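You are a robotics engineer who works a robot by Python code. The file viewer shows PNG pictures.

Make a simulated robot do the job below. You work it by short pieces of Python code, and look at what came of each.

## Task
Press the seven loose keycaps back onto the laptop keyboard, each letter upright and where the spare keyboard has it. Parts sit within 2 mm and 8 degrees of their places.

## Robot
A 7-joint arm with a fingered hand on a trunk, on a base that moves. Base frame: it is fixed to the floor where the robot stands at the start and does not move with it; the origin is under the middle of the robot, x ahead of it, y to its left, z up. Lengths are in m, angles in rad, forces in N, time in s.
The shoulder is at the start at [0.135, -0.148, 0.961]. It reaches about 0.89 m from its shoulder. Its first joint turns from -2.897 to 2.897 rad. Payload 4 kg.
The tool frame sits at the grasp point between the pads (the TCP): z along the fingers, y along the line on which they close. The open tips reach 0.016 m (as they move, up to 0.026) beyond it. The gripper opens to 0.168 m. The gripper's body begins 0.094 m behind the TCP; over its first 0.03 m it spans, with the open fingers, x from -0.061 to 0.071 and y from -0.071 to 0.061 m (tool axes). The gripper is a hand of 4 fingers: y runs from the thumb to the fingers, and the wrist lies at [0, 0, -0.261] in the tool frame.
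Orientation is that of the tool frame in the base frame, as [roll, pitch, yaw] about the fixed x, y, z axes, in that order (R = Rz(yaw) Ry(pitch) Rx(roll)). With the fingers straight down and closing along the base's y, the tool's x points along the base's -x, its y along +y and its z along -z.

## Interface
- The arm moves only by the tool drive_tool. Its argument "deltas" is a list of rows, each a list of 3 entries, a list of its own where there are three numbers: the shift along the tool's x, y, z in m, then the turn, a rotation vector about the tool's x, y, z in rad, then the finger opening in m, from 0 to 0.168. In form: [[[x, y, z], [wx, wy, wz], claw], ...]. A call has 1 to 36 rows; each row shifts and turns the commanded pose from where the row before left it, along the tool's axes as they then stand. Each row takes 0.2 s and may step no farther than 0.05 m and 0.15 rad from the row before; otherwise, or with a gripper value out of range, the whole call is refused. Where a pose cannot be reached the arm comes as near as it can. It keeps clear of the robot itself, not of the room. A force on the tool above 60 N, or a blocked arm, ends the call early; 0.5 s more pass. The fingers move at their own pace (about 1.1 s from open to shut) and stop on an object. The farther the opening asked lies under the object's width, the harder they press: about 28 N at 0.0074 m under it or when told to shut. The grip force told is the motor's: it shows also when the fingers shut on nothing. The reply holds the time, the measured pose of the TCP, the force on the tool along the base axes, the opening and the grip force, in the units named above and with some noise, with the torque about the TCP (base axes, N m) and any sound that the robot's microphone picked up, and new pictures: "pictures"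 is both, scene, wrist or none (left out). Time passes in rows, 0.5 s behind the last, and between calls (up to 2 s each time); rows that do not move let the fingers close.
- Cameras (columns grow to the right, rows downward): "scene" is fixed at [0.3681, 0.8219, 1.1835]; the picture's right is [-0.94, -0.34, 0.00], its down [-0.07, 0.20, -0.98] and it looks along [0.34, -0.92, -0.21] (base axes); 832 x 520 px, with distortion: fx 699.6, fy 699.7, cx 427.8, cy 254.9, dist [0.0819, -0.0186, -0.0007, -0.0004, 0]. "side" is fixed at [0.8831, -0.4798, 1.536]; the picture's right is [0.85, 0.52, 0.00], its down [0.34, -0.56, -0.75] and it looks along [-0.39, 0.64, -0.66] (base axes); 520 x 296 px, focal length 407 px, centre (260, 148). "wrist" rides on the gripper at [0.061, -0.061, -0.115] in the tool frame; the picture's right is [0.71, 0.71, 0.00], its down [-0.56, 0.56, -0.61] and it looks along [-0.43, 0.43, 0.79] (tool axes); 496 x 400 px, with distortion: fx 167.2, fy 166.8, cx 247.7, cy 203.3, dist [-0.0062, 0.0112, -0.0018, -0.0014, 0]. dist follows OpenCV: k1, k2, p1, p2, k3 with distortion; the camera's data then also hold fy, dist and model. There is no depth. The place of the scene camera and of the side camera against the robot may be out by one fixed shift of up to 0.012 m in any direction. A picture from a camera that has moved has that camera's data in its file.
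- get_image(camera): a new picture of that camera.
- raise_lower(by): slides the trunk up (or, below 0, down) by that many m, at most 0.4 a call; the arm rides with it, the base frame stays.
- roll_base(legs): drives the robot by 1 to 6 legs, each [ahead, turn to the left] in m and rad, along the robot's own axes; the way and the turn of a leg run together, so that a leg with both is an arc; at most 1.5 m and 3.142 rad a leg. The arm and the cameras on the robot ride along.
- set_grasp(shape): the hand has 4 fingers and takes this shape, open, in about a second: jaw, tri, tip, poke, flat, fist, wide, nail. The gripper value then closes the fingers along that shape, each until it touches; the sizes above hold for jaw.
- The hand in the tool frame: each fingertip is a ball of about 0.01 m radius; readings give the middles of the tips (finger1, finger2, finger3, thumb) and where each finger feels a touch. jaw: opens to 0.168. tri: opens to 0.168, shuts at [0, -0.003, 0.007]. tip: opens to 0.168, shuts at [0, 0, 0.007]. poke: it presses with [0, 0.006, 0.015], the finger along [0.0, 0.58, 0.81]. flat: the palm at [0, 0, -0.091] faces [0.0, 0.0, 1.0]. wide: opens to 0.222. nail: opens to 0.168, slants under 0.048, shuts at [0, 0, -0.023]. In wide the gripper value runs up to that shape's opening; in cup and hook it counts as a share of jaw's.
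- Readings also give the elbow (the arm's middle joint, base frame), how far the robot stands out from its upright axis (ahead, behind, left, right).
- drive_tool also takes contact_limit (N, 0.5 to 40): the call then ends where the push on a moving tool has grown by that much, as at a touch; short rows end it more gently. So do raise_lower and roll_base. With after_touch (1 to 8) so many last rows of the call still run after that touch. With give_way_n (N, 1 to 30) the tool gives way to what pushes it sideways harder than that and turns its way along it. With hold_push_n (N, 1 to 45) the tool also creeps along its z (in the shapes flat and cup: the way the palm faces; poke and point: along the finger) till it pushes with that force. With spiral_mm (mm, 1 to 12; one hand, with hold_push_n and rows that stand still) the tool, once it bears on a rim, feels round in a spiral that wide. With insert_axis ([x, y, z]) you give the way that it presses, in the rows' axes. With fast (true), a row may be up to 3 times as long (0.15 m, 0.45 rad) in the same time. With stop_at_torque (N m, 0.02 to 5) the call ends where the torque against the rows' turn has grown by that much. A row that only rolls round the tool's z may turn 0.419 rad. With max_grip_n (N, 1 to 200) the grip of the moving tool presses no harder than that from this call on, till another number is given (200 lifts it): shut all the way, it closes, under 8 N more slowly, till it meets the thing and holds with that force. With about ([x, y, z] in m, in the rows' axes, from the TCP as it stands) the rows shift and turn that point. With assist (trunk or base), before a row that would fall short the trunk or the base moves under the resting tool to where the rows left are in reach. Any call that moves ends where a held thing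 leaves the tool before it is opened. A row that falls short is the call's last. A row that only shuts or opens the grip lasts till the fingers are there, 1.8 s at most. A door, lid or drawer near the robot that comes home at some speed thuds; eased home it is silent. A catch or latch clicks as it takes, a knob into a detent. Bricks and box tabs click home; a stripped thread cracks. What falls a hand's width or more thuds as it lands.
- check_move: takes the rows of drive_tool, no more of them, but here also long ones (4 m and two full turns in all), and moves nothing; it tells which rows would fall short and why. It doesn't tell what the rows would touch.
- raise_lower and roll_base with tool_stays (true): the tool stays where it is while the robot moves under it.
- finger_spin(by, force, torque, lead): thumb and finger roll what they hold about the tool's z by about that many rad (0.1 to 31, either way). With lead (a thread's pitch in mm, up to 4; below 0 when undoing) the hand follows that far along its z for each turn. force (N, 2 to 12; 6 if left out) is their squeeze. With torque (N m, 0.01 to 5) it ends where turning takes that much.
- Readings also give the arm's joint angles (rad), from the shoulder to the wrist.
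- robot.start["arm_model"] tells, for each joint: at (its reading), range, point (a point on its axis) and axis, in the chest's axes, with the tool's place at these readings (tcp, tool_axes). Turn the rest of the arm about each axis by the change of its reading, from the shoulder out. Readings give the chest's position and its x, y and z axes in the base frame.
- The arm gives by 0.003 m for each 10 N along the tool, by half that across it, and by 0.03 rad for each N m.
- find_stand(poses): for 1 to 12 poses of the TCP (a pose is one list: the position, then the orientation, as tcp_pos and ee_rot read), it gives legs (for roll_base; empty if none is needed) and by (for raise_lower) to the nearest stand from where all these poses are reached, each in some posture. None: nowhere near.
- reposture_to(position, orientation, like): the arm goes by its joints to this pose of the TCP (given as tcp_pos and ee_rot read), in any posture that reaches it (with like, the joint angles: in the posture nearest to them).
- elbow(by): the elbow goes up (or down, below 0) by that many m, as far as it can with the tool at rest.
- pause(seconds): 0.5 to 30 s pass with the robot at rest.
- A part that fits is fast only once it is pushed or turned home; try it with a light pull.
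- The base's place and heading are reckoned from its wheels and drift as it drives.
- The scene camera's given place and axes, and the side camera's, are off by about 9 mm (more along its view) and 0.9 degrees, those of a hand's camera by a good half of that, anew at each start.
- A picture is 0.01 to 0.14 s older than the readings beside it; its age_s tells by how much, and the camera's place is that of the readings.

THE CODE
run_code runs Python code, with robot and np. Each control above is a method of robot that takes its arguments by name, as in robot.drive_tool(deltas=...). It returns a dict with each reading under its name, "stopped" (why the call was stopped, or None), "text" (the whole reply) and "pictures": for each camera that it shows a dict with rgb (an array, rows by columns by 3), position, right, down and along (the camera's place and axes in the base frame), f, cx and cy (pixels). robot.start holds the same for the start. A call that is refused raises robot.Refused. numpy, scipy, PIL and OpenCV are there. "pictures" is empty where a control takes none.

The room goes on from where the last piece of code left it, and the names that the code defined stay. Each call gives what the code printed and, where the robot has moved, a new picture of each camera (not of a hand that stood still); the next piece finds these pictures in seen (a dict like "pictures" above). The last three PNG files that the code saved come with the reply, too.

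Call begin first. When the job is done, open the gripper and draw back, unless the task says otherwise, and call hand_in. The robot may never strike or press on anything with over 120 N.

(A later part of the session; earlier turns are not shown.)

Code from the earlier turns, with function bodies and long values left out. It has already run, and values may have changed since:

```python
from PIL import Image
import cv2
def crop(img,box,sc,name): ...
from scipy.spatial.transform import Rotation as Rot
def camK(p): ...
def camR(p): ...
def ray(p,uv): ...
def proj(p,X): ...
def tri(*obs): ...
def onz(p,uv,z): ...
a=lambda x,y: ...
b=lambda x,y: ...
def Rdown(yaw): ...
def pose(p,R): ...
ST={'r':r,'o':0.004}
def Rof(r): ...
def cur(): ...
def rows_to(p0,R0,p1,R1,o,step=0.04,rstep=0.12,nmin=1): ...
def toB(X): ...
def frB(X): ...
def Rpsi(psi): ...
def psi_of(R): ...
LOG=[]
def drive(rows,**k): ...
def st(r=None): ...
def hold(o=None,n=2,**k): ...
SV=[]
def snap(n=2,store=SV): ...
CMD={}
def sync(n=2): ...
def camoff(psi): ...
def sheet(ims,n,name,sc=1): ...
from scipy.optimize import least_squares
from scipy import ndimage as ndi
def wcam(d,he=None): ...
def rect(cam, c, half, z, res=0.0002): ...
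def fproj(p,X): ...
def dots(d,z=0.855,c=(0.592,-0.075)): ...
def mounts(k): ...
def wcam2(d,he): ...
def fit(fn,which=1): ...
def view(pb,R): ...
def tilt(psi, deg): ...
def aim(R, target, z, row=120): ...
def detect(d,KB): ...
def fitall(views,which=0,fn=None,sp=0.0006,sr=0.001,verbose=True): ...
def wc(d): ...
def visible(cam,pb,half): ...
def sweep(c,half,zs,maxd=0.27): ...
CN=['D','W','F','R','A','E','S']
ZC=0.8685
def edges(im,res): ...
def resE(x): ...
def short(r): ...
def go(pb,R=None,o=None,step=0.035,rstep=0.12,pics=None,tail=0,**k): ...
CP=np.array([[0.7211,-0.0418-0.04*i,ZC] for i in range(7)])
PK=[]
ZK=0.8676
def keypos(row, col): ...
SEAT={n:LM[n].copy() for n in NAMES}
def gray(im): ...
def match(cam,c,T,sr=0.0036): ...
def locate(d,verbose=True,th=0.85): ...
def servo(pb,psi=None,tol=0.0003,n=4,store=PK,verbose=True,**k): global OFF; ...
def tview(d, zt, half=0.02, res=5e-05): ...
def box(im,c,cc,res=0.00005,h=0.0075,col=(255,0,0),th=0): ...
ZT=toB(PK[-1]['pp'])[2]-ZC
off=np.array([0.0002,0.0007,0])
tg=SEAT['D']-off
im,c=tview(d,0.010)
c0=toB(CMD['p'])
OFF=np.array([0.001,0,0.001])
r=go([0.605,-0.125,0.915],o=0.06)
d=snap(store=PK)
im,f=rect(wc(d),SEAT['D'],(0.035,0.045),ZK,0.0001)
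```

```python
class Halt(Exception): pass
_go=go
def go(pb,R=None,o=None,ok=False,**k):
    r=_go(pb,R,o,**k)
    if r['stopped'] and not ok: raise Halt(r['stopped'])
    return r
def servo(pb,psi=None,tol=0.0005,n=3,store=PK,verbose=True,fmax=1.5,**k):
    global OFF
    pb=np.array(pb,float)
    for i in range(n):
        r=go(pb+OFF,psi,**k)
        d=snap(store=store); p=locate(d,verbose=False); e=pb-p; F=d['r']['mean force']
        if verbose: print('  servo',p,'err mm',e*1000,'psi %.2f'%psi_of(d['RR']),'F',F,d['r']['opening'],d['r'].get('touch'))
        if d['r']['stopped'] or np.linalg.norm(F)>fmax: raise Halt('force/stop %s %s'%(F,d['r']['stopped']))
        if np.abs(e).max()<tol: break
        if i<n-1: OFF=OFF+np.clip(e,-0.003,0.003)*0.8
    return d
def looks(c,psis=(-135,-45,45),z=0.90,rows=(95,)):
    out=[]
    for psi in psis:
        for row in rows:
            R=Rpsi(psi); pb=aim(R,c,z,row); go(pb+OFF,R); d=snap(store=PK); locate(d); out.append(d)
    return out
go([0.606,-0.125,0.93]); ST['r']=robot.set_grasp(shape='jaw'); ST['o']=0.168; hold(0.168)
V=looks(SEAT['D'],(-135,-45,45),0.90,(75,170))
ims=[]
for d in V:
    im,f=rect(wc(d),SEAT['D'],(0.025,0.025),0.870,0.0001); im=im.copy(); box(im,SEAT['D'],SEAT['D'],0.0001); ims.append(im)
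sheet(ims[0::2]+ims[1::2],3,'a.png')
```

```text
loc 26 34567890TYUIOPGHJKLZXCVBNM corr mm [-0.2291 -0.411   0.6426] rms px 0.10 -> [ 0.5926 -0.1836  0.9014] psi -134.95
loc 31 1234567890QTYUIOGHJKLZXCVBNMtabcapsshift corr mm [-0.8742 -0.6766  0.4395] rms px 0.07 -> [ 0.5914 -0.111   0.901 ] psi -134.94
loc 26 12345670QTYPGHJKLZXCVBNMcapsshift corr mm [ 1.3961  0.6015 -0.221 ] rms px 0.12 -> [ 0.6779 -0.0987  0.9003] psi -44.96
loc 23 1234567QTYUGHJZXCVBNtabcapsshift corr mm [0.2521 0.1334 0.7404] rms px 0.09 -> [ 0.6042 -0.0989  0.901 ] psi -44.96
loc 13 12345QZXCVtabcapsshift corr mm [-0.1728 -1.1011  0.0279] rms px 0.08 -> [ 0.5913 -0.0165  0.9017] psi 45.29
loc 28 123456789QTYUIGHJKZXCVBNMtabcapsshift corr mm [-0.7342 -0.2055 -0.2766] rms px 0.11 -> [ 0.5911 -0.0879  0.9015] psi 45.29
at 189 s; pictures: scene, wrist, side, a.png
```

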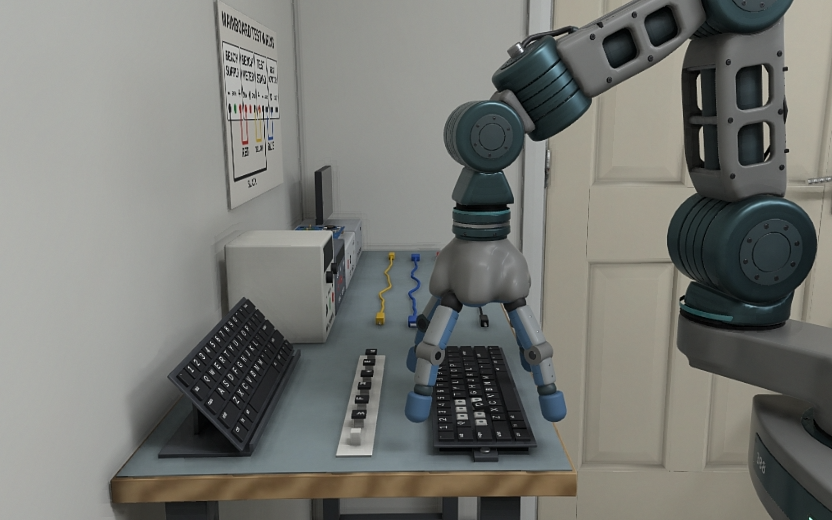

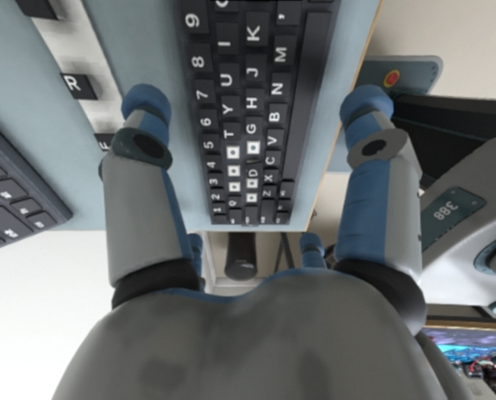

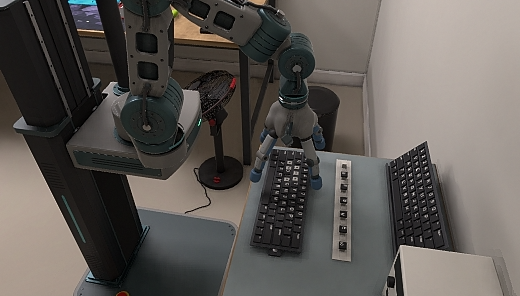

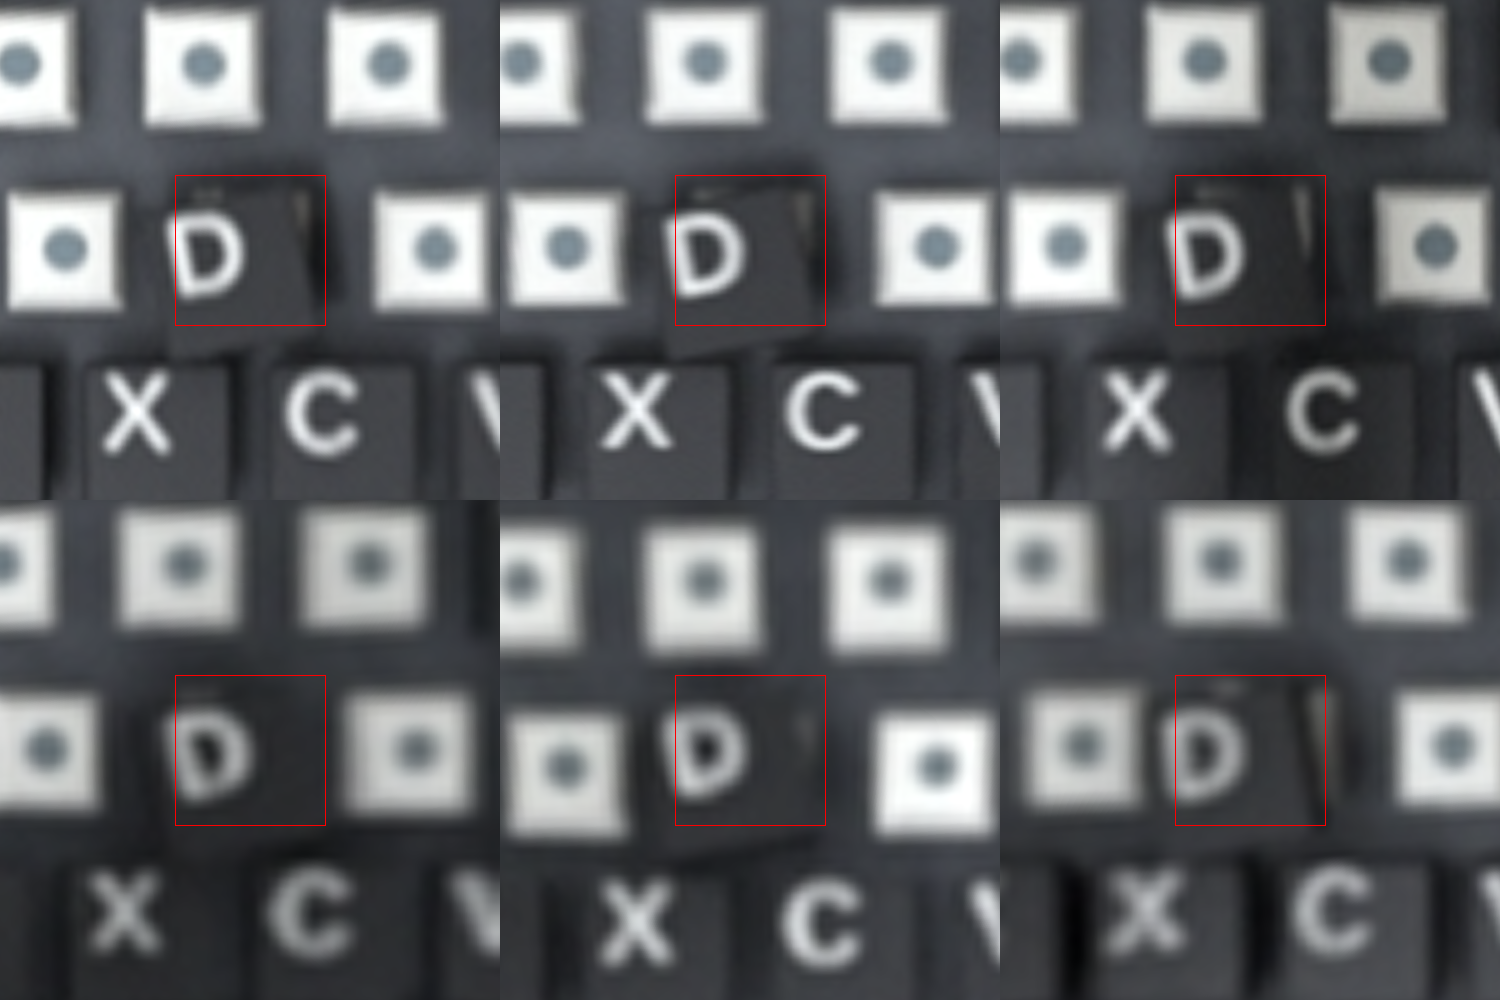

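```python
from scipy.optimize import minimize
ROT={'D':0,'W':90,'F':0,'R':-90,'A':180,'E':0,'S':90}   # how each cap lies on its post, ccw degrees
CR=0.0002; CH=0.0064; gx=(np.arange(64)-31.5)*CR
GU,GL=np.meshgrid(-gx,-gx,indexing='ij')
def capimg(cam,g,c,yaw,tu=0,tl=0):
    cs,sn=np.cos(yaw),np.sin(yaw)
    du=cs*GU-sn*GL; dl=sn*GU+cs*GL
    X=np.stack([c[0]+du,c[1]+dl,c[2]+tu*du+tl*dl],-1).reshape(-1,3)
    uv=fproj(cam,frB(X))
    return ndi.map_coordinates(g,[uv[:,1],uv[:,0]],order=3,prefilter=False,mode='nearest').reshape(64,64)
def pre(cam): return ndi.spline_filter(gray(cam['rgb']).astype(float))
def nz(a): a=a-a.mean(); return a/np.linalg.norm(a)
CT={}
for i,n in enumerate(CN):
    c=np.array([0.7208+q_[0],-0.0425-0.0397*i+q_[1],ZC]) if False else CP[i]
    A=[];W=[]
    for d in SV:
        m=wc(d); v=toB(m['position'])-c
        if visible(m,c,0.009) and np.linalg.norm(v)<0.2 and np.hypot(*v[:2])/v[2]<0.42:
            A.append(nz(capimg(m,pre(m),c,np.radians(ROT[n])))); W.append(np.linalg.norm(v)**-6)
    CT[n]=nz(np.average(A,0,W)); print(n,len(A),[round(float((a_*CT[n]).sum()),3) for a_ in A])
def capfit(n,views,c0=None,yaw0=0,z=None,verbose=True):
    c0=np.array(SEAT[n] if c0 is None else c0,float)
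    cams=[wc(d) for d in views]; gs=[pre(m) for m in cams]
    def un(x): return c0+np.array([x[0],x[1],0])*1e-3+[0,0,(x[3]*1e-3 if z is None else z-c0[2])], np.radians(yaw0+x[2]*5)
    def res(x):
        c,y=un(x); return np.concatenate([(nz(capimg(m,g,c,y))-CT[n]).ravel() for m,g in zip(cams,gs)]+[[x[3]*1e-3]])
    best=None
    for su in(-2,0,2):
        for sl in(-2,0,2):
            x=np.array([su,sl,0,1.]); v=(res(x)**2).sum()
            if best is None or v<best[0]: best=(v,x)
    q=least_squares(res,best[1]+1e-3,diff_step=None,x_scale=1.0)
    c,y=un(q.x); ncc=1-(q.fun**2).sum()/2/len(cams)
    if verbose: print('cap',n,'off mm (u,l,z)',np.round((c-(SEAT[n] if c0[0]<0.7 else c0))*1000,2),'yaw %.1f'%np.degrees(y),'ncc %.3f'%ncc)
    return c,np.degrees(y),ncc
cD,yD,_=capfit('D',V,yaw0=8)
for d in V: capfit('D',[d],c0=cD,yaw0=8,z=cD[2])
sheet([np.uint8(np.clip(T*64*50+80,0,255)) for T in CT.values()],7,'a.png',3)
```

```text
D 3 [0.966, 0.972, 0.964]
W 3 [0.976, 0.979, 0.967]
F 4 [0.983, 0.971, 0.975, 0.971]
R 3 [0.971, 0.977, 0.976]
A 4 [0.974, 0.933, 0.99, 0.978]
E 3 [0.893, 0.939, 0.957]
S 2 [0.835, 0.959]
cap D off mm (u,l,z) [-1.95  2.11  3.01] yaw 12.2 ncc 0.982
cap D off mm (u,l,z) [-1.97  2.1   3.01] yaw 12.0 ncc 0.986
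cap D off mm (u,l,z) [-1.81  2.01  3.01] yaw 15.0 ncc 0.978
cap D off mm (u,l,z) [-1.95  2.14  3.01] yaw 11.8 ncc 0.987
cap D off mm (u,l,z) [-1.93  2.1   3.01] yaw 13.6 ncc 0.976
cap D off mm (u,l,z) [-1.97  2.11  3.01] yaw 12.0 ncc 0.989
cap D off mm (u,l,z) [-2.09  2.21  3.01] yaw 8.9 ncc 0.981
at 189 s; pictures: a.png
```

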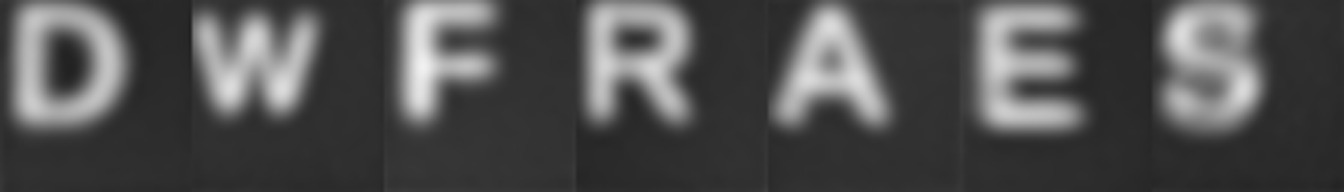

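```python
go([cD[0],cD[1],0.92],yD)
ST['r']=robot.set_grasp(shape='tip'); hold(0.0,3,max_grip_n=2); st(); print(ST['r']['fingertips'])
d=servo([cD[0],cD[1],0.895],yD,n=2)
d=servo([cD[0],cD[1],0.889],yD,n=3,tol=0.0004,step=0.003)
c0=toB(CMD['p'])
r=go(c0-[0,0,0.006],step=0.0004,contact_limit=1.5,ok=True); st()
d=snap(store=PK); locate(d); st()
crop(d['s']['rgb'],(410,350,540,460),8,'b.png')
```

```text
t 197.1 B [ 0.5902 -0.0981  0.9197] psi 12.58 z [-0.0002 -0.0037 -1.    ] F [-0.06, -0.09, -0.04] op 0.0002 g 0.7 stop None {}
[[0.1241, 0.0004, -0.0129], [0.0002, 0.011, 0.0066], [-0.1243, 0.0005, -0.0129], [0.0003, -0.0052, 0.0071]]
  servo [ 0.5911 -0.0984  0.8959] err mm [-2.0836  0.4287 -0.877 ] psi 12.42 F [-0.1, -0.03, -0.3] 0.0002 None
  servo [ 0.5896 -0.0974  0.8943] err mm [-0.5502 -0.584   0.7324] psi 12.51 F [-0.02, -0.32, 0.09] 0.0002 None
  servo [ 0.5896 -0.0974  0.8888] err mm [-0.5871 -0.5371  0.2203] psi 12.48 F [0.07, -0.11, -0.05] 0.0002 None
  servo [ 0.5886 -0.0985  0.8885] err mm [0.4317 0.505  0.4697] psi 12.43 F [0.25, -0.17, -0.25] 0.0002 None
  servo [ 0.5886 -0.0984  0.8885] err mm [0.4286 0.4514 0.4594] psi 12.45 F [0.07, 0.14, 0.14] 0.0002 None
STOPPED stopped in row 5: the force on the tool changed by as much as was asked; the commanded pose now lies on the row's line, as far along as the tool got []
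t 204.3 B [ 0.589  -0.0977  0.8866] psi 12.47 z [-0.0002 -0.0037 -1.    ] F [0.1, 1.1, 0.8] op 0.0002 g 2.1 stop stopped in row 5: the force on the tool changed by as much as was asked; the commanded pose now lies on the row's line, as far along as the tool got {}
loc 26 1267890QYUIOPGHJKLXCVBNMtabshift corr mm [-0.2452 -0.025   1.4303] rms px 0.11 -> [ 0.5888 -0.0977  0.888 ] psi 12.45
t 204.8 B [ 0.589  -0.0977  0.8866] psi 12.47 z [-0.0002 -0.0037 -1.    ] F [0.18, -0.1, 0.67] op 0.0002 g 2.2 stop None {}
at 205 s; pictures: scene, wrist, side, b.png
```

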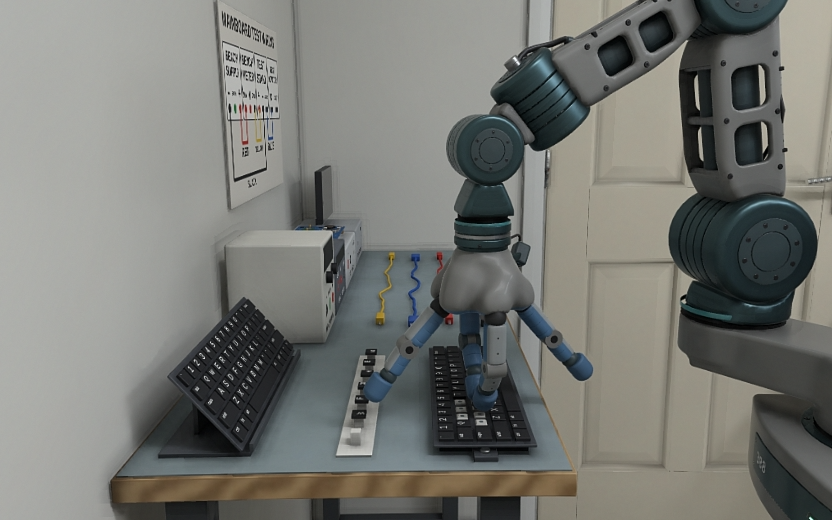

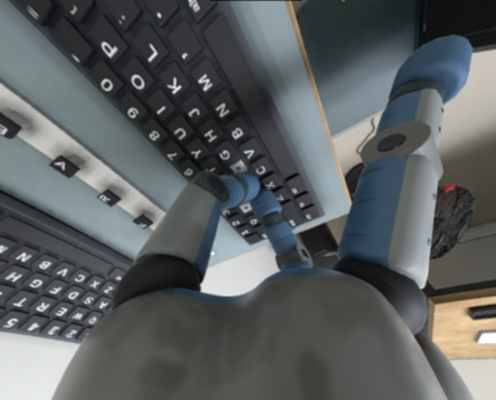

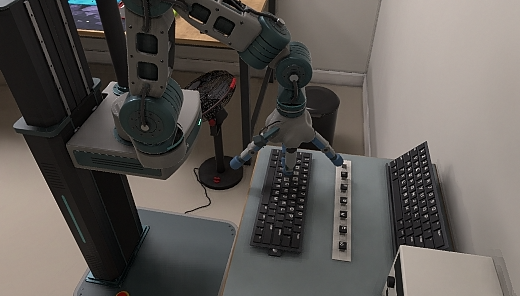

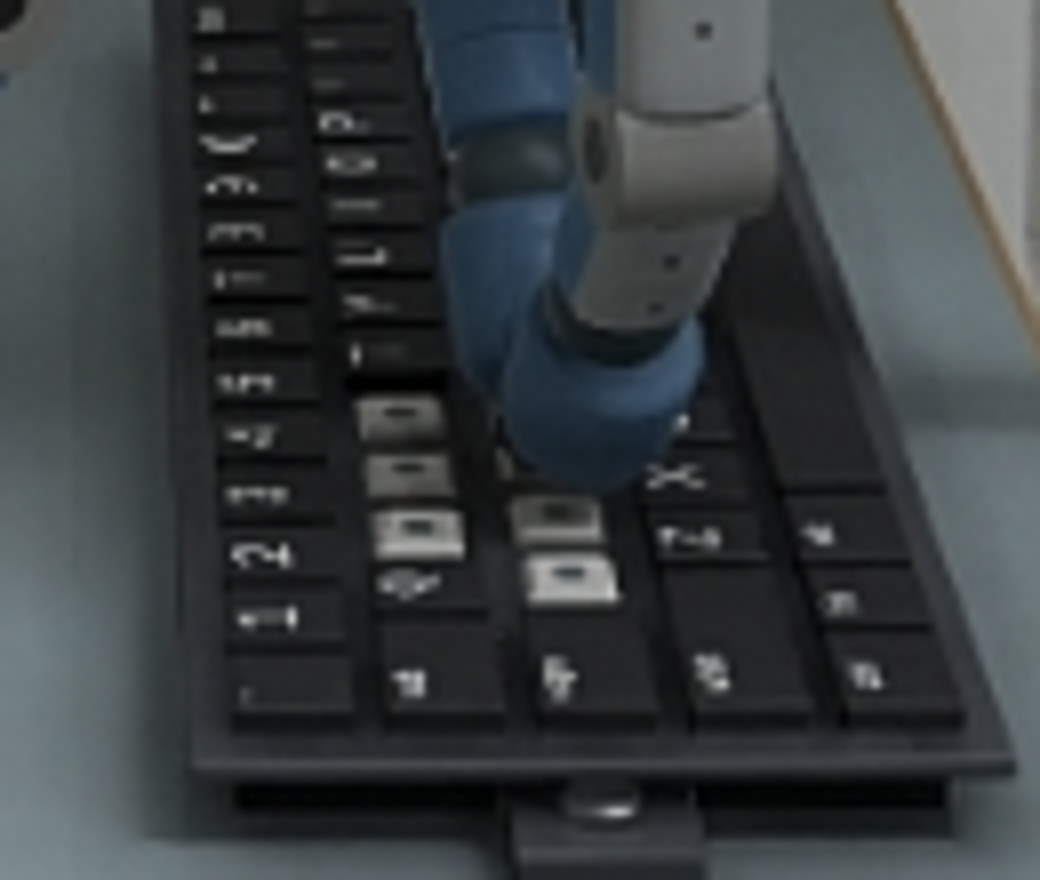

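```python
print(d['r']['text'])
def capfit6(n,views,c0,yaw0):
    cams=[wc(d) for d in views]; gs=[pre(m) for m in cams]
    def res(x): return np.concatenate([(nz(capimg(m,g,c0+x[:3]*1e-3,np.radians(yaw0+5*x[3]),x[4]*.1,x[5]*.1))-CT[n]).ravel() for m,g in zip(cams,gs)])
    q=least_squares(res,np.zeros(6)+1e-3); x=q.x
    print(n,'off',np.round((c0+x[:3]*1e-3-SEAT[n])*1000,2),'yaw %.1f'%(yaw0+5*x[3]),'slope u,l',np.round(x[4:]*.1,3),'ncc %.3f'%(1-(q.fun**2).sum()/2/len(cams)))
    return c0+x[:3]*1e-3,yaw0+5*x[3],x[4:]*.1
capfit6('D',V,cD,yD)
r=hold(n=4,hold_push_n=2); print(r['text'])
```

```text
time: 204.8
tcp_pos: [0.5845, 0.1219, 0.8866]
ee_rot: [-3.138, -0.001, -2.554]
force: [0.2, -0.3, 0.4]
mean force: [0.18, -0.1, 0.67]
ft_torque: [0.02, -0.01, 0.02]
opening: 0.0002
grasp_force: 2.2
shape: tip
fingertips: [[0.1191, -0.0001, -0.008], [-0.0003, 0.0085, 0.0075], [-0.1161, -0.0002, -0.0052], [0.0003, -0.0052, 0.0071]]
joint angles: [0.878, -1.035, 0.028, 2.236, 0.005, 0.878, -1.66]
elbow: [0.3735, 0.0052, 1.3064]
joints allow a turn about the tool's z of: [5.061, -1.396]
trunk travel left (down, up): [-0.527, 0.063]
robot x, y, heading: [0.1329, 0.0468, 0.344]
stands out: [0.576, 0.257, 0.267, 0.267]
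chest position: [0.1343, 0.0484, 1.0433]
chest axes: [[0.9412, 0.3379, 0.0], [-0.3379, 0.9412, 0.0], [0.0, 0.0, 1.0]]
D off [-1.94  2.11  3.16] yaw 12.4 slope u,l [-0.075 -0.016] ncc 0.983
time: 205.8
tcp_pos: [0.5846, 0.1219, 0.8863]
ee_rot: [-3.138, 0.001, -2.554]
force: [0.3, 0.0, 1.6]
mean force: [-0.13, 0.01, 1.78]
ft_torque: [0.01, -0.05, 0.02]
opening: 0.0002
grasp_force: 2.2
shape: tip
fingertips: [[0.1191, -0.0001, -0.008], [-0.0003, 0.0085, 0.0075], [-0.1161, -0.0002, -0.0052], [0.0003, -0.0052, 0.0071]]
joint angles: [0.878, -1.035, 0.03, 2.238, 0.005, 0.876, -1.66]
elbow: [0.3735, 0.0052, 1.3064]
joints allow a turn about the tool's z of: [5.061, -1.396]
trunk travel left (down, up): [-0.527, 0.063]
robot x, y, heading: [0.1329, 0.0468, 0.344]
stands out: [0.576, 0.257, 0.267, 0.267]
chest position: [0.1343, 0.0484, 1.0434]
chest axes: [[0.9412, 0.3379, 0.0001], [-0.3379, 0.9412, 0.0], [-0.0001, 0.0, 1.0]]
at 206 s; pictures: scene, wrist, side
```

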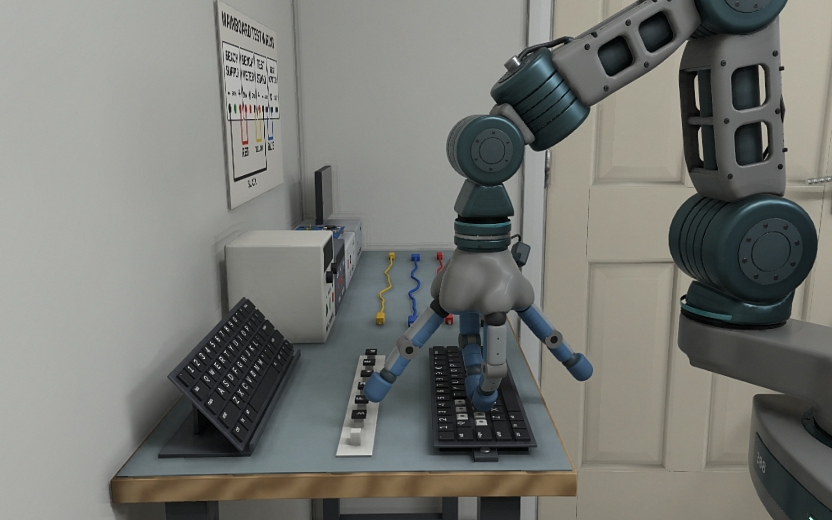

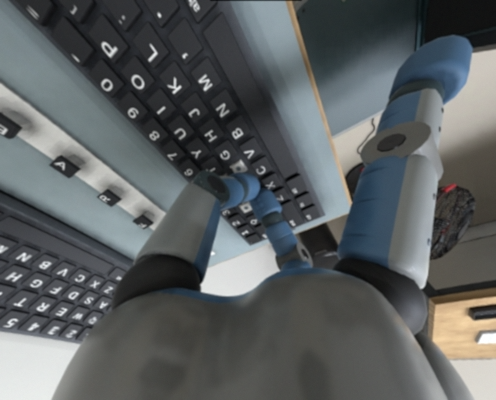

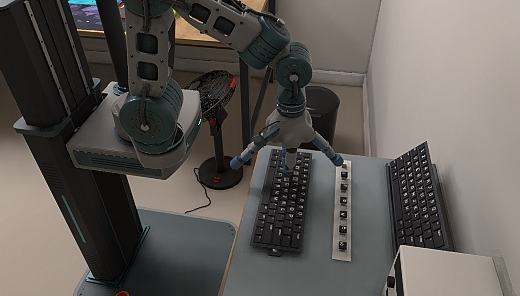

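```python
def rel(db,dpsi=0,n=1,o=None,tail=0,**k):
    p0,R0=CMD['p'],CMD['R']; R1=Rot.from_rotvec([0,0,np.radians(dpsi)]).as_matrix()@R0
    o=ST['o'] if o is None else o
    rows=rows_to(p0,R0,p0+frB(db),R1,o,0.05,0.15,n)+[[[0,0,0],[0,0,0],float(o)]]*tail
    r=drive(rows,**k); CMD['p']=p0+frB(db); CMD['R']=R1
    if r['stopped'] or short(r): print('STOPPED',r['stopped']); CMD['p'],CMD['R']=cur()
    return r
def rebase():
    CMD['p']=np.array(ST['r']['tcp_pos'])+frB(OFF)
r=rel([0.002,-0.0021,0],-12.3,n=10,tail=4,hold_push_n=2); print(r['text'])
d=snap(store=PK); locate(d); st()
r=rel([0,0,0.02],n=5); st(); rebase()
d=snap(store=PK); locate(d)
go([0.606,-0.125,0.915]); hold(0.07,1); 
R=Rpsi(0); go(aim(R,SEAT['D'],0.905,110)+OFF,R); d=snap(store=PK); locate(d)
capfit('D',[d],z=0.869)
im,f=rect(wc(d),SEAT['D'],(0.025,0.025),0.8685,0.00006); im=im.copy(); box(im,SEAT['D'],SEAT['D'],0.00006); Image.fromarray(im).save('a.png')
crop(d['s']['rgb'],(430,380,530,460),10,'b.png')
```

```text
time: 208.8
tcp_pos: [0.5863, 0.1204, 0.8872]
ee_rot: [3.14, 0.002, -2.771]
force: [-0.5, 0.3, 3.4]
mean force: [0.2, 0.21, 1.99]
ft_torque: [0.0, 0.02, 0.0]
opening: 0.0002
grasp_force: 1.8
shape: tip
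fingertips: [[0.1191, -0.0001, -0.008], [0.0003, 0.0103, 0.0065], [-0.1161, -0.0002, -0.0052], [0.0003, -0.0052, 0.0071]]
joint angles: [0.86, -0.998, 0.024, 2.244, 0.0, 0.871, -1.459]
elbow: [0.3711, 0.0082, 1.3055]
joints allow a turn about the tool's z of: [4.887, -1.571]
trunk travel left (down, up): [-0.527, 0.063]
robot x, y, heading: [0.1329, 0.0468, 0.344]
stands out: [0.58, 0.257, 0.267, 0.267]
chest position: [0.1342, 0.0484, 1.0434]
chest axes: [[0.9412, 0.3379, 0.0001], [-0.3379, 0.9412, 0.0], [-0.0001, 0.0, 1.0]]
loc 25 1237890YUIOPGHJKLZXCVBNMshift corr mm [0.4973 0.1081 0.1632] rms px 0.09 -> [ 0.5907 -0.0997  0.8874] psi 0.07
t 209.3 B [ 0.5902 -0.0998  0.8872] psi 0.03 z [ 0.002   0.0016 -1.    ] F [-0.06, -0.17, 3.0] op 0.0002 g 1.8 stop None {}
t 210.6 B [ 0.5886 -0.0991  0.9081] psi 0.03 z [ 0.002   0.0026 -1.    ] F [-0.5, 0.8, 0.5] op 0.0002 g 1.5 stop None {}
loc 25 27890TYUIOPGHJKLZXCVBNMcapsshift corr mm [ 0.9889 -0.7813 -0.3206] rms px 0.09 -> [ 0.5897 -0.0998  0.9076] psi 0.09
loc 22 12356789QTYUGHZXCVBtabcapsshift corr mm [ 0.8868 -0.2817  0.1483] rms px 0.09 -> [ 0.6357 -0.0568  0.9043] psi 0.09
cap D off mm (u,l,z) [-1.92  0.06  1.4 ] yaw 10.9 ncc 0.991
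at 215 s; pictures: scene, wrist, side, a.png, b.png
```

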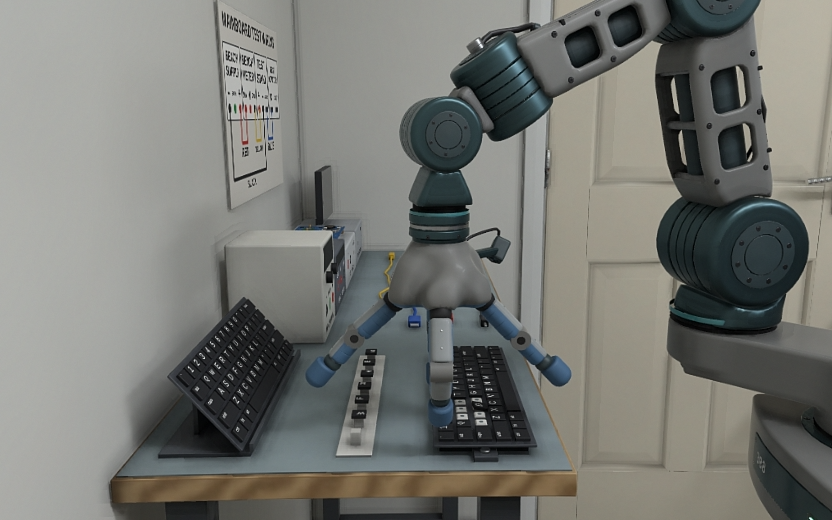

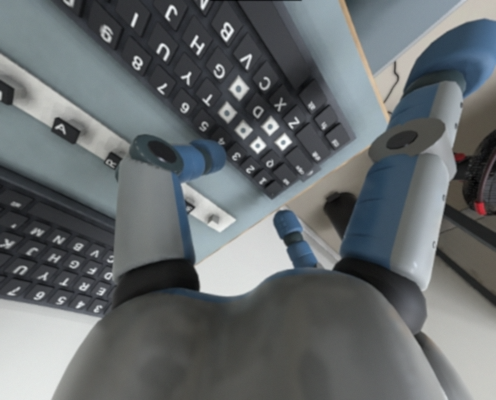

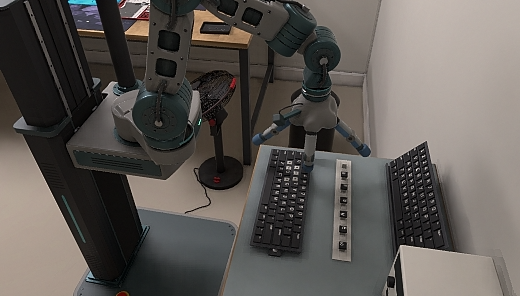

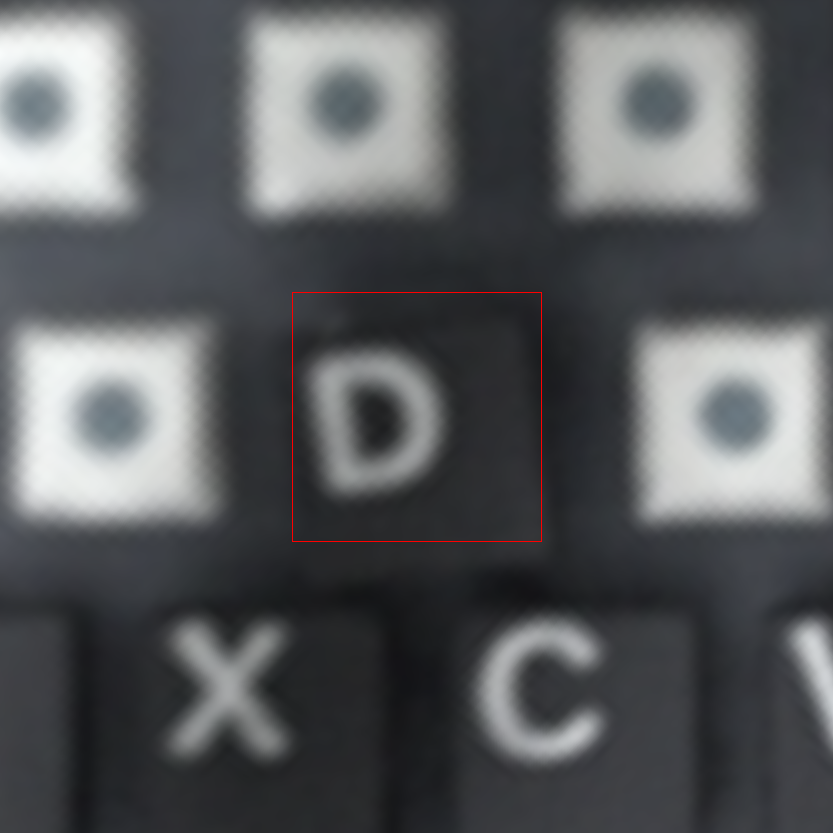

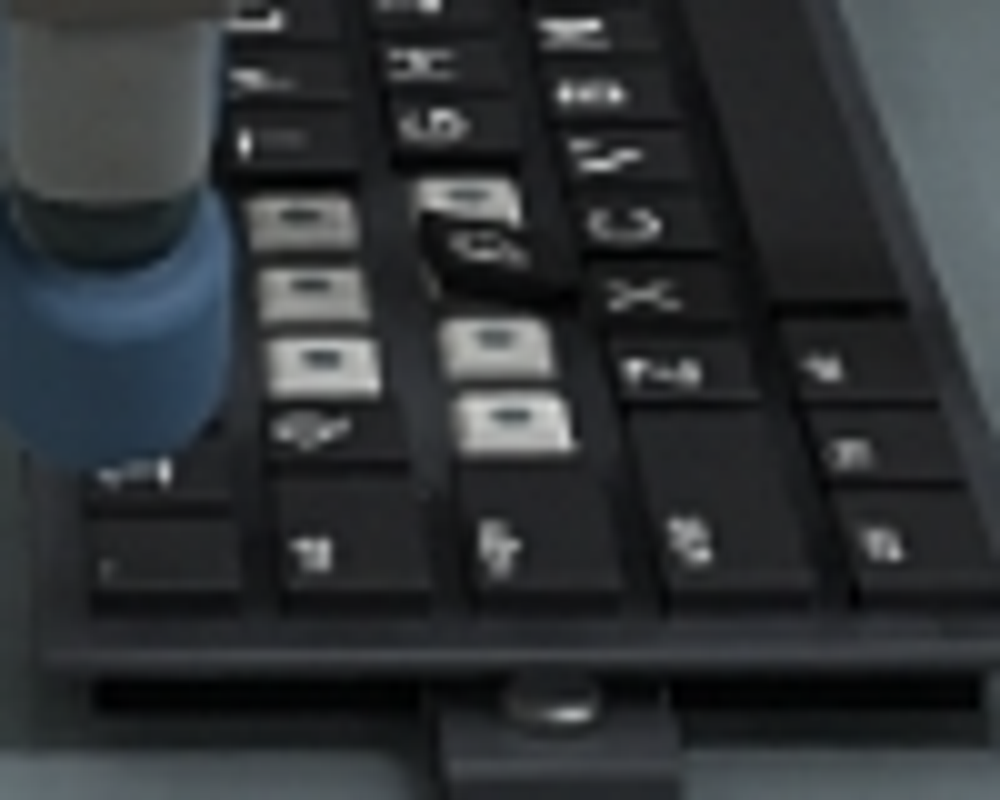

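```python
V=[d]
go([0.62,-0.09,0.925],-45)
R=Rpsi(-90); go(aim(R,SEAT['D'],0.905,140)+OFF,R); d=snap(store=PK); locate(d); V.append(d)
cD,yD,sl=capfit6('D',V,SEAT['D']+[-0.002,0,0.0014],10)
go([0.6,-0.1,0.925]+OFF)
ST['r']=robot.set_grasp(shape='poke'); hold(0.0,2,max_grip_n=200); st(); print(ST['r']['fingertips'])
PKO=np.array([0,-0.0046,0.016])
def poke_tcp(pt,psi): return np.array(pt)-toB(Rpsi(psi)@PKO)
pt=np.array([cD[0]-0.001,cD[1]+0.001,cD[2]+0.004])
d=servo(poke_tcp(pt+[0,0,0.006],-90),-90,n=2)
d=servo(poke_tcp(pt,-90),-90,n=2,step=0.003)
c0=toB(CMD['p'])
r=go(c0-[0,0,0.007],step=0.0004,contact_limit=1.5,ok=True); st()
r=hold(n=4,hold_push_n=2); d=snap(store=PK); locate(d); st()
crop(d['s']['rgb'],(430,370,530,450),10,'b.png')
```

```text
loc 26 1234567890QTYUIOPHJKZXCtabcapsshift corr mm [ 0.1378 -0.4819 -1.4869] rms px 0.07 -> [ 0.6217 -0.1271  0.9036] psi -90.28
D off [-2.02  0.09  1.49] yaw 9.0 slope u,l [ 0.131 -0.048] ncc 0.992
t 221.8 B [ 0.6011 -0.101   0.9244] psi -90.28 z [-0.0016  0.004  -1.    ] F [-0.04, 0.11, 0.1] op 0.0 g 0.1 stop None {}
[[0.0206, 0.0004, -0.0259], [0.0003, 0.0195, -0.0269], [-0.0206, -0.0005, -0.0262], [0.0004, -0.0001, 0.007]]
  servo [ 0.5946 -0.0993  0.8949] err mm [-2.044   0.3224  0.2243] psi -90.28 F [0.24, 0.2, 0.1] 0.0 None
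  servo [ 0.5937 -0.0993  0.894 ] err mm [-1.0834  0.3317  1.1179] psi -90.28 F [-0.14, -0.25, -0.07] 0.0 None
  servo [ 0.5931 -0.0993  0.8886] err mm [-0.5241  0.3539  0.5164] psi -90.28 F [-0.44, 0.38, 0.1] 0.0 None
  servo [ 0.5933 -0.0983  0.8883] err mm [-0.6777 -0.6746  0.8193] psi -90.27 F [0.01, -0.11, 0.67] 0.0 None
STOPPED stopped in row 5: the force on the tool changed by as much as was asked; the commanded pose now lies on the row's line, as far along as the tool got []
t 227.7 B [ 0.5926 -0.099   0.8868] psi -90.28 z [-0.0016  0.004  -1.    ] F [-0.1, 0.1, 0.0] op 0.0 g 0.0 stop stopped in row 5: the force on the tool changed by as much as was asked; the commanded pose now lies on the row's line, as far along as the tool got {'touch': [None, None, None, [0.0027, 0.0002, 0.0187]]}
loc 7 5QZXtabcapsshift corr mm [-1.1247  0.1386  1.2201] rms px 0.12 -> [ 0.5933 -0.0991  0.8868] psi -90.29
t 229.1 B [ 0.5944 -0.0993  0.8856] psi -90.28 z [-0.0016  0.004  -1.    ] F [-0.39, 0.56, 2.7] op 0.0 g 0.0 stop None {'touch': [None, None, None, [0.0054, -0.0013, 0.0177]]}
at 229 s; pictures: scene, wrist, side, b.png
```

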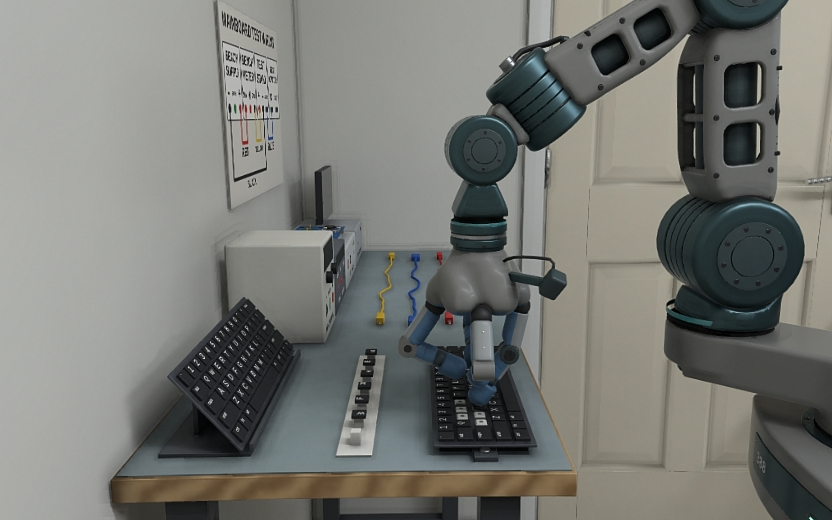

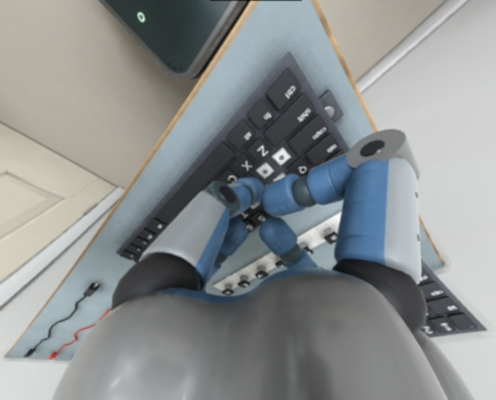

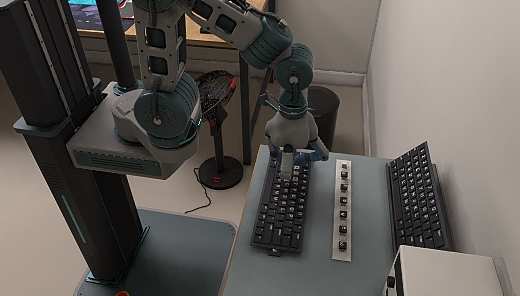

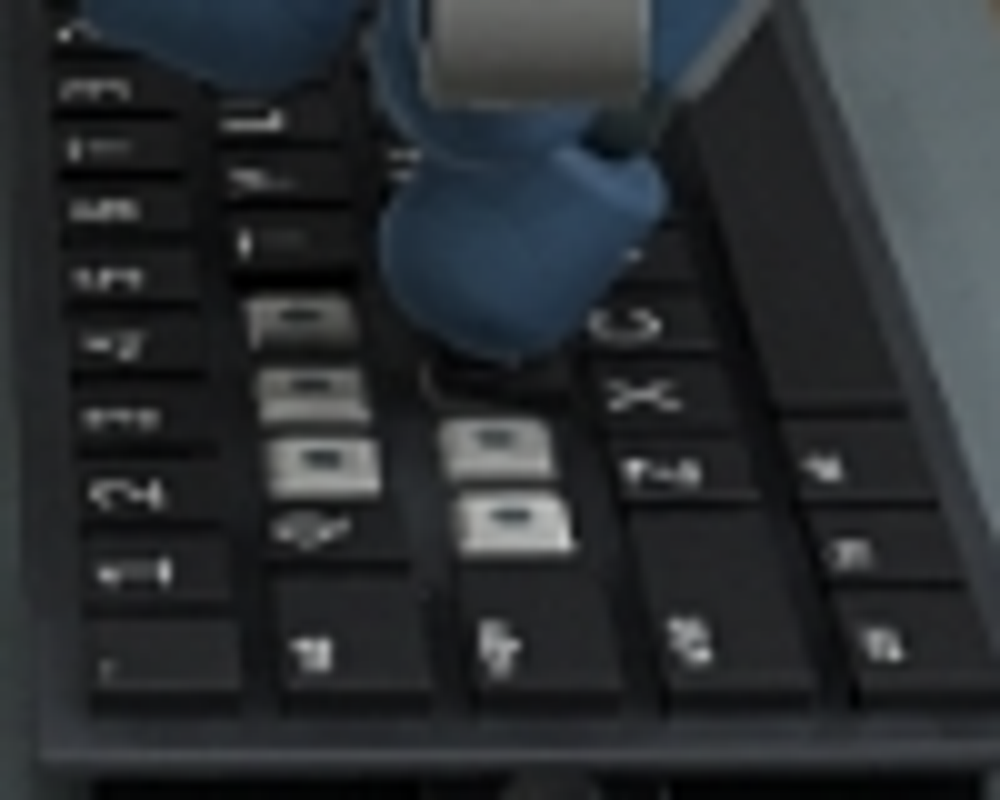

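```python
def peek(n,psi=-90,z=0.912,show=True):
    # from the poke or pinch shape: look at one key
    R=Rpsi(psi); go(aim(R,SEAT[n],z,120)+OFF,R); d=snap(store=PK); locate(d,verbose=False); return d
def showkey(n,ds,name='a.png',z=0.868):
    ims=[]
    for d in ds:
        im,f=rect(wc(d),SEAT[n],(0.025,0.025),z,0.00008); im=np.clip((im/255.)**0.7*255,0,255).astype(np.uint8); box(im,SEAT[n],SEAT[n],0.00008); ims.append(im)
    ims.append(cv2.resize(np.clip((ds[-1]['s']['rgb'][385:440,440:505]/255.)**0.7*290,0,255).astype(np.uint8),(739,625),interpolation=cv2.INTER_CUBIC))
    Image.fromarray(np.hstack(ims)).save(name)
for k in range(2):
    r=rel([0.0015,0,0],0,n=4,tail=2,hold_push_n=2,insert_axis=[0,0,1]); st()
r=rel([0,0,0.02],n=5); st(); rebase()
d1=peek('D',-90); d2=peek('D',-45)
capfit6('D',[d1,d2],SEAT['D']+[-0.001,0,0.001],5); showkey('D',[d1,d2])
```

```text
t 230.5 B [ 0.5928 -0.0999  0.8866] psi -90.28 z [-0.0016  0.004  -1.    ] F [0.11, 0.43, 1.14] op 0.0 g 0.2 stop None {'touch': [None, None, None, [0.0035, -0.0009, 0.0177]]}
t 231.9 B [ 0.5956 -0.0993  0.8865] psi -90.28 z [-0.0016  0.004  -1.    ] F [-0.24, 0.09, 2.23] op 0.0 g 0.1 stop None {'touch': [None, None, None, [-0.0025, 0.0006, 0.0177]], 'heard': 'snap'}
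t 233.2 B [ 0.5965 -0.1007  0.9034] psi -90.28 z [-0.0016  0.004  -1.    ] F [-0.1, -0.4, 0.0] op 0.0 g 0.1 stop None {}
D off [0.25 0.06 0.59] yaw 1.3 slope u,l [0.01  0.009] ncc 0.992
at 237 s; pictures: scene, wrist, side, a.png
```

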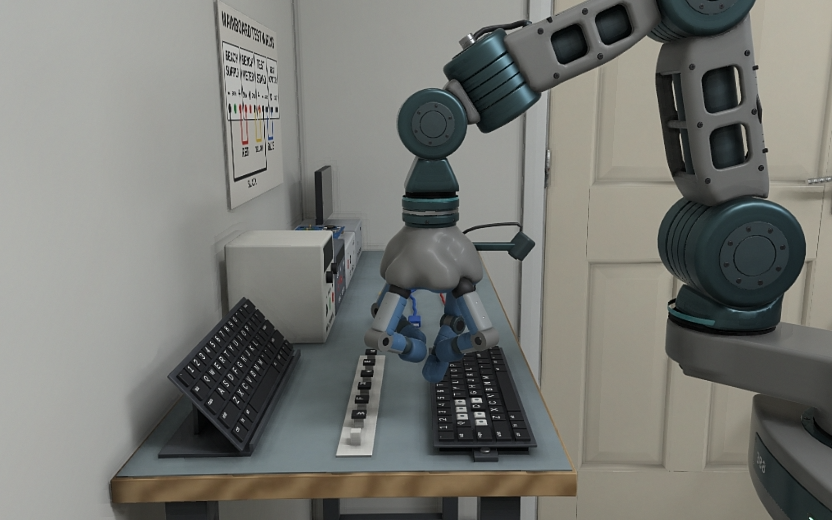

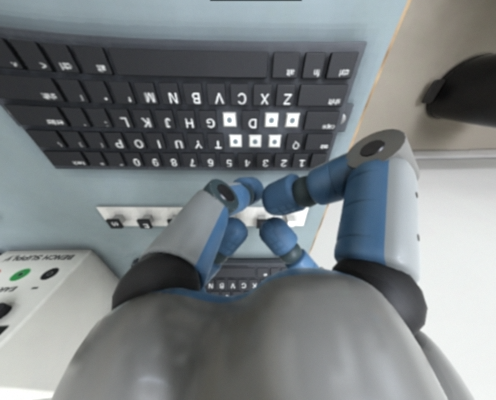

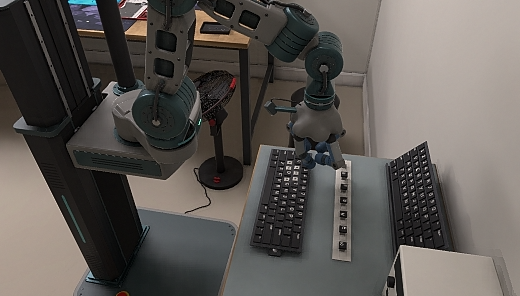

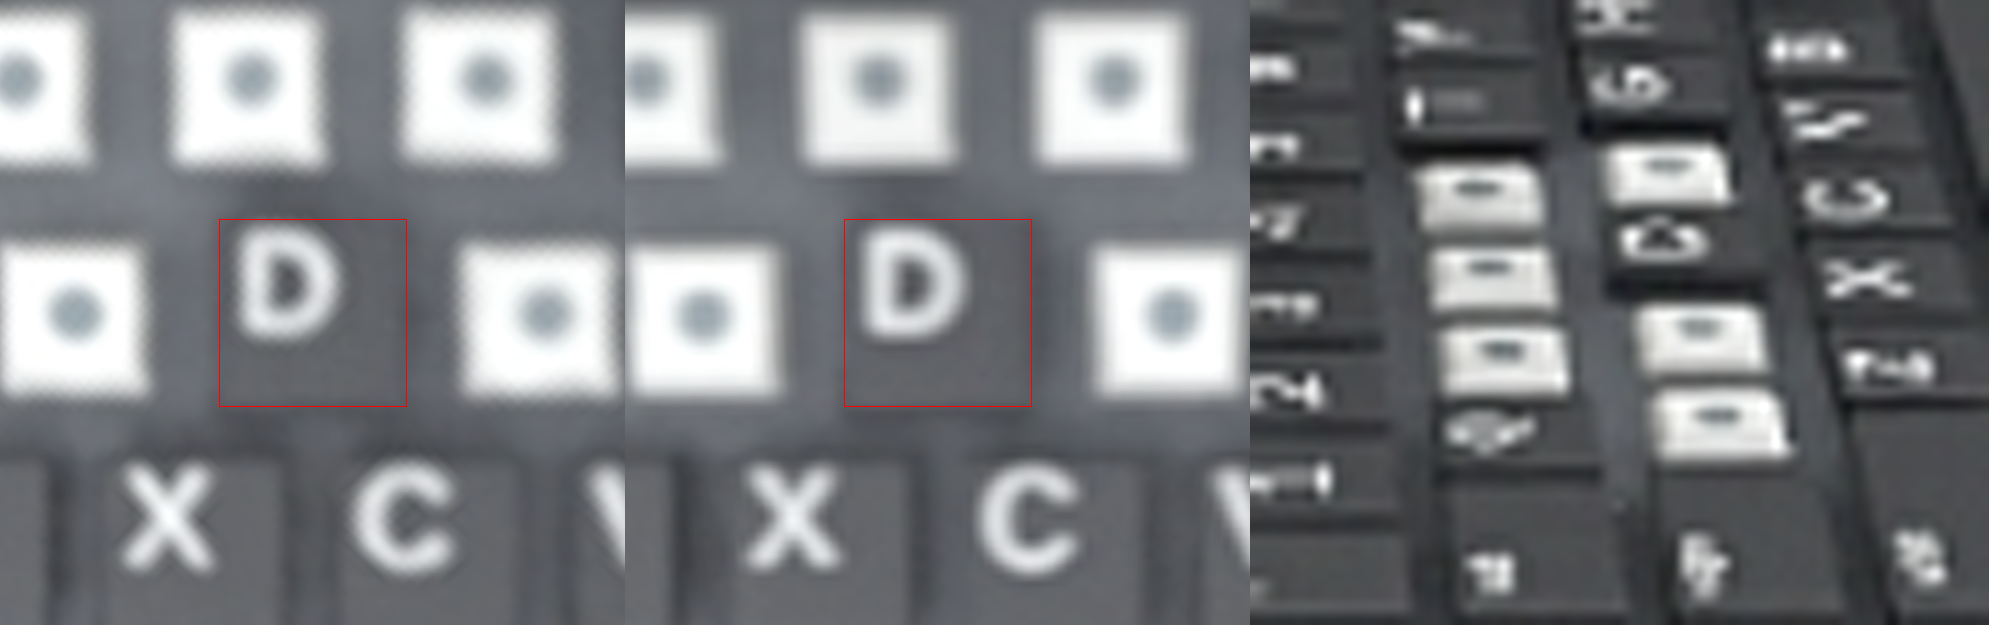

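```python
PKO=np.array([0,-0.001,0.0177])
def heard(k=12): return [(l['time'],l['heard']) for l in LOG[-k:] if 'heard' in l]
def press(pt,psi=-90,F=6,first=2.5,lift=0.02):
    n0=len(LOG)
    d=servo(poke_tcp(np.array(pt)+[0,0,0.005],psi),psi,n=2,tol=0.0008,verbose=False)
    c0=toB(CMD['p'])
    r=go(c0-[0,0,0.009],step=0.0005,contact_limit=1.5,ok=True)
    for f in (first,F):
        r=hold(n=5,hold_push_n=f,insert_axis=[0,0,1]); print('  push',f,toB(r['tcp_pos']),r['mean force'],r.get('touch'),r.get('heard'))
    r=rel([0,0,lift],n=4); rebase(); print('heard',heard(len(LOG)-n0))
go(poke_tcp(SEAT['D']+[0,0,0.02],-90)+OFF,-90)
press(SEAT['D'])
d1=peek('D',-90); d2=peek('D',-45); capfit6('D',[d1,d2],SEAT['D'],0)
for d in SV: locate(d,verbose=False)
rowsE=[]
for i,n in enumerate(CN):
    c=CP[i].copy()
    for j,d in enumerate(SV):
        m=wc(d); v=toB(m['position'])-c
        if visible(m,c,0.010) and np.hypot(v[0],v[1])/v[2]<0.4:
            rowsE.append((i,c,v[:2]/v[2],edges(rect(m,c,(0.014,0.014),ZC,0.0002)[0],0.0002)))
q=least_squares(resE,np.r_[0.0075,0.004,np.zeros(14)],x_scale=1e-3); print(q.x[:2],q.fun.std()); print(q.x[2:].reshape(7,2).T*1000)
CP2=CP.copy(); CP2[:,:2]+=q.x[2:].reshape(7,2)
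for i,n in enumerate(CN):
    c=CP2[i]; A=[];W=[]
    for d in SV:
        m=wc(d); v=toB(m['position'])-c
        if visible(m,c,0.009) and np.linalg.norm(v)<0.2 and np.hypot(*v[:2])/v[2]<0.42:
            A.append(nz(capimg(m,pre(m),c,np.radians(ROT[n])))); W.append(np.linalg.norm(v)**-6)
    CT[n]=nz(np.average(A,0,W)); print(n,len(A),[round(float((a_*CT[n]).sum()),3) for a_ in A])
sheet([np.uint8(np.clip(T*64*50+80,0,255)) for T in CT.values()],7,'a.png',3)
```

```text
STOPPED stopped in row 13: the force on the tool changed by as much as was asked; the commanded pose now lies on the row's line, as far along as the tool got []
  push 2.5 [ 0.5926 -0.1005  0.8844] [-0.61, -0.08, 2.33] [None, None, None, [0.0005, -0.0002, 0.0169]] None
  push 6 [ 0.5929 -0.1005  0.8846] [-0.09, -0.14, 5.73] [None, None, None, [0.0002, 0.0004, 0.0177]] None
heard []
D off [0.37 0.03 0.35] yaw 1.6 slope u,l [-0.053 -0.03 ] ncc 0.994
[0.0076 0.0029] 0.19384428027826855
[[ 0.113   0.0381  0.3065  0.3257  0.2561  0.3675  0.27  ]
 [-0.1709  0.0763  0.0089 -0.2718 -0.0161 -0.1297  0.0826]]
D 3 [0.96, 0.978, 0.99]
W 3 [0.969, 0.99, 0.989]
F 4 [0.973, 0.973, 0.993, 0.987]
R 3 [0.985, 0.993, 0.997]
A 4 [0.98, 0.968, 0.994, 0.997]
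E 3 [0.946, 0.987, 0.995]
S 2 [0.957, 0.989]
at 251 s; pictures: scene, wrist, side, a.png
```

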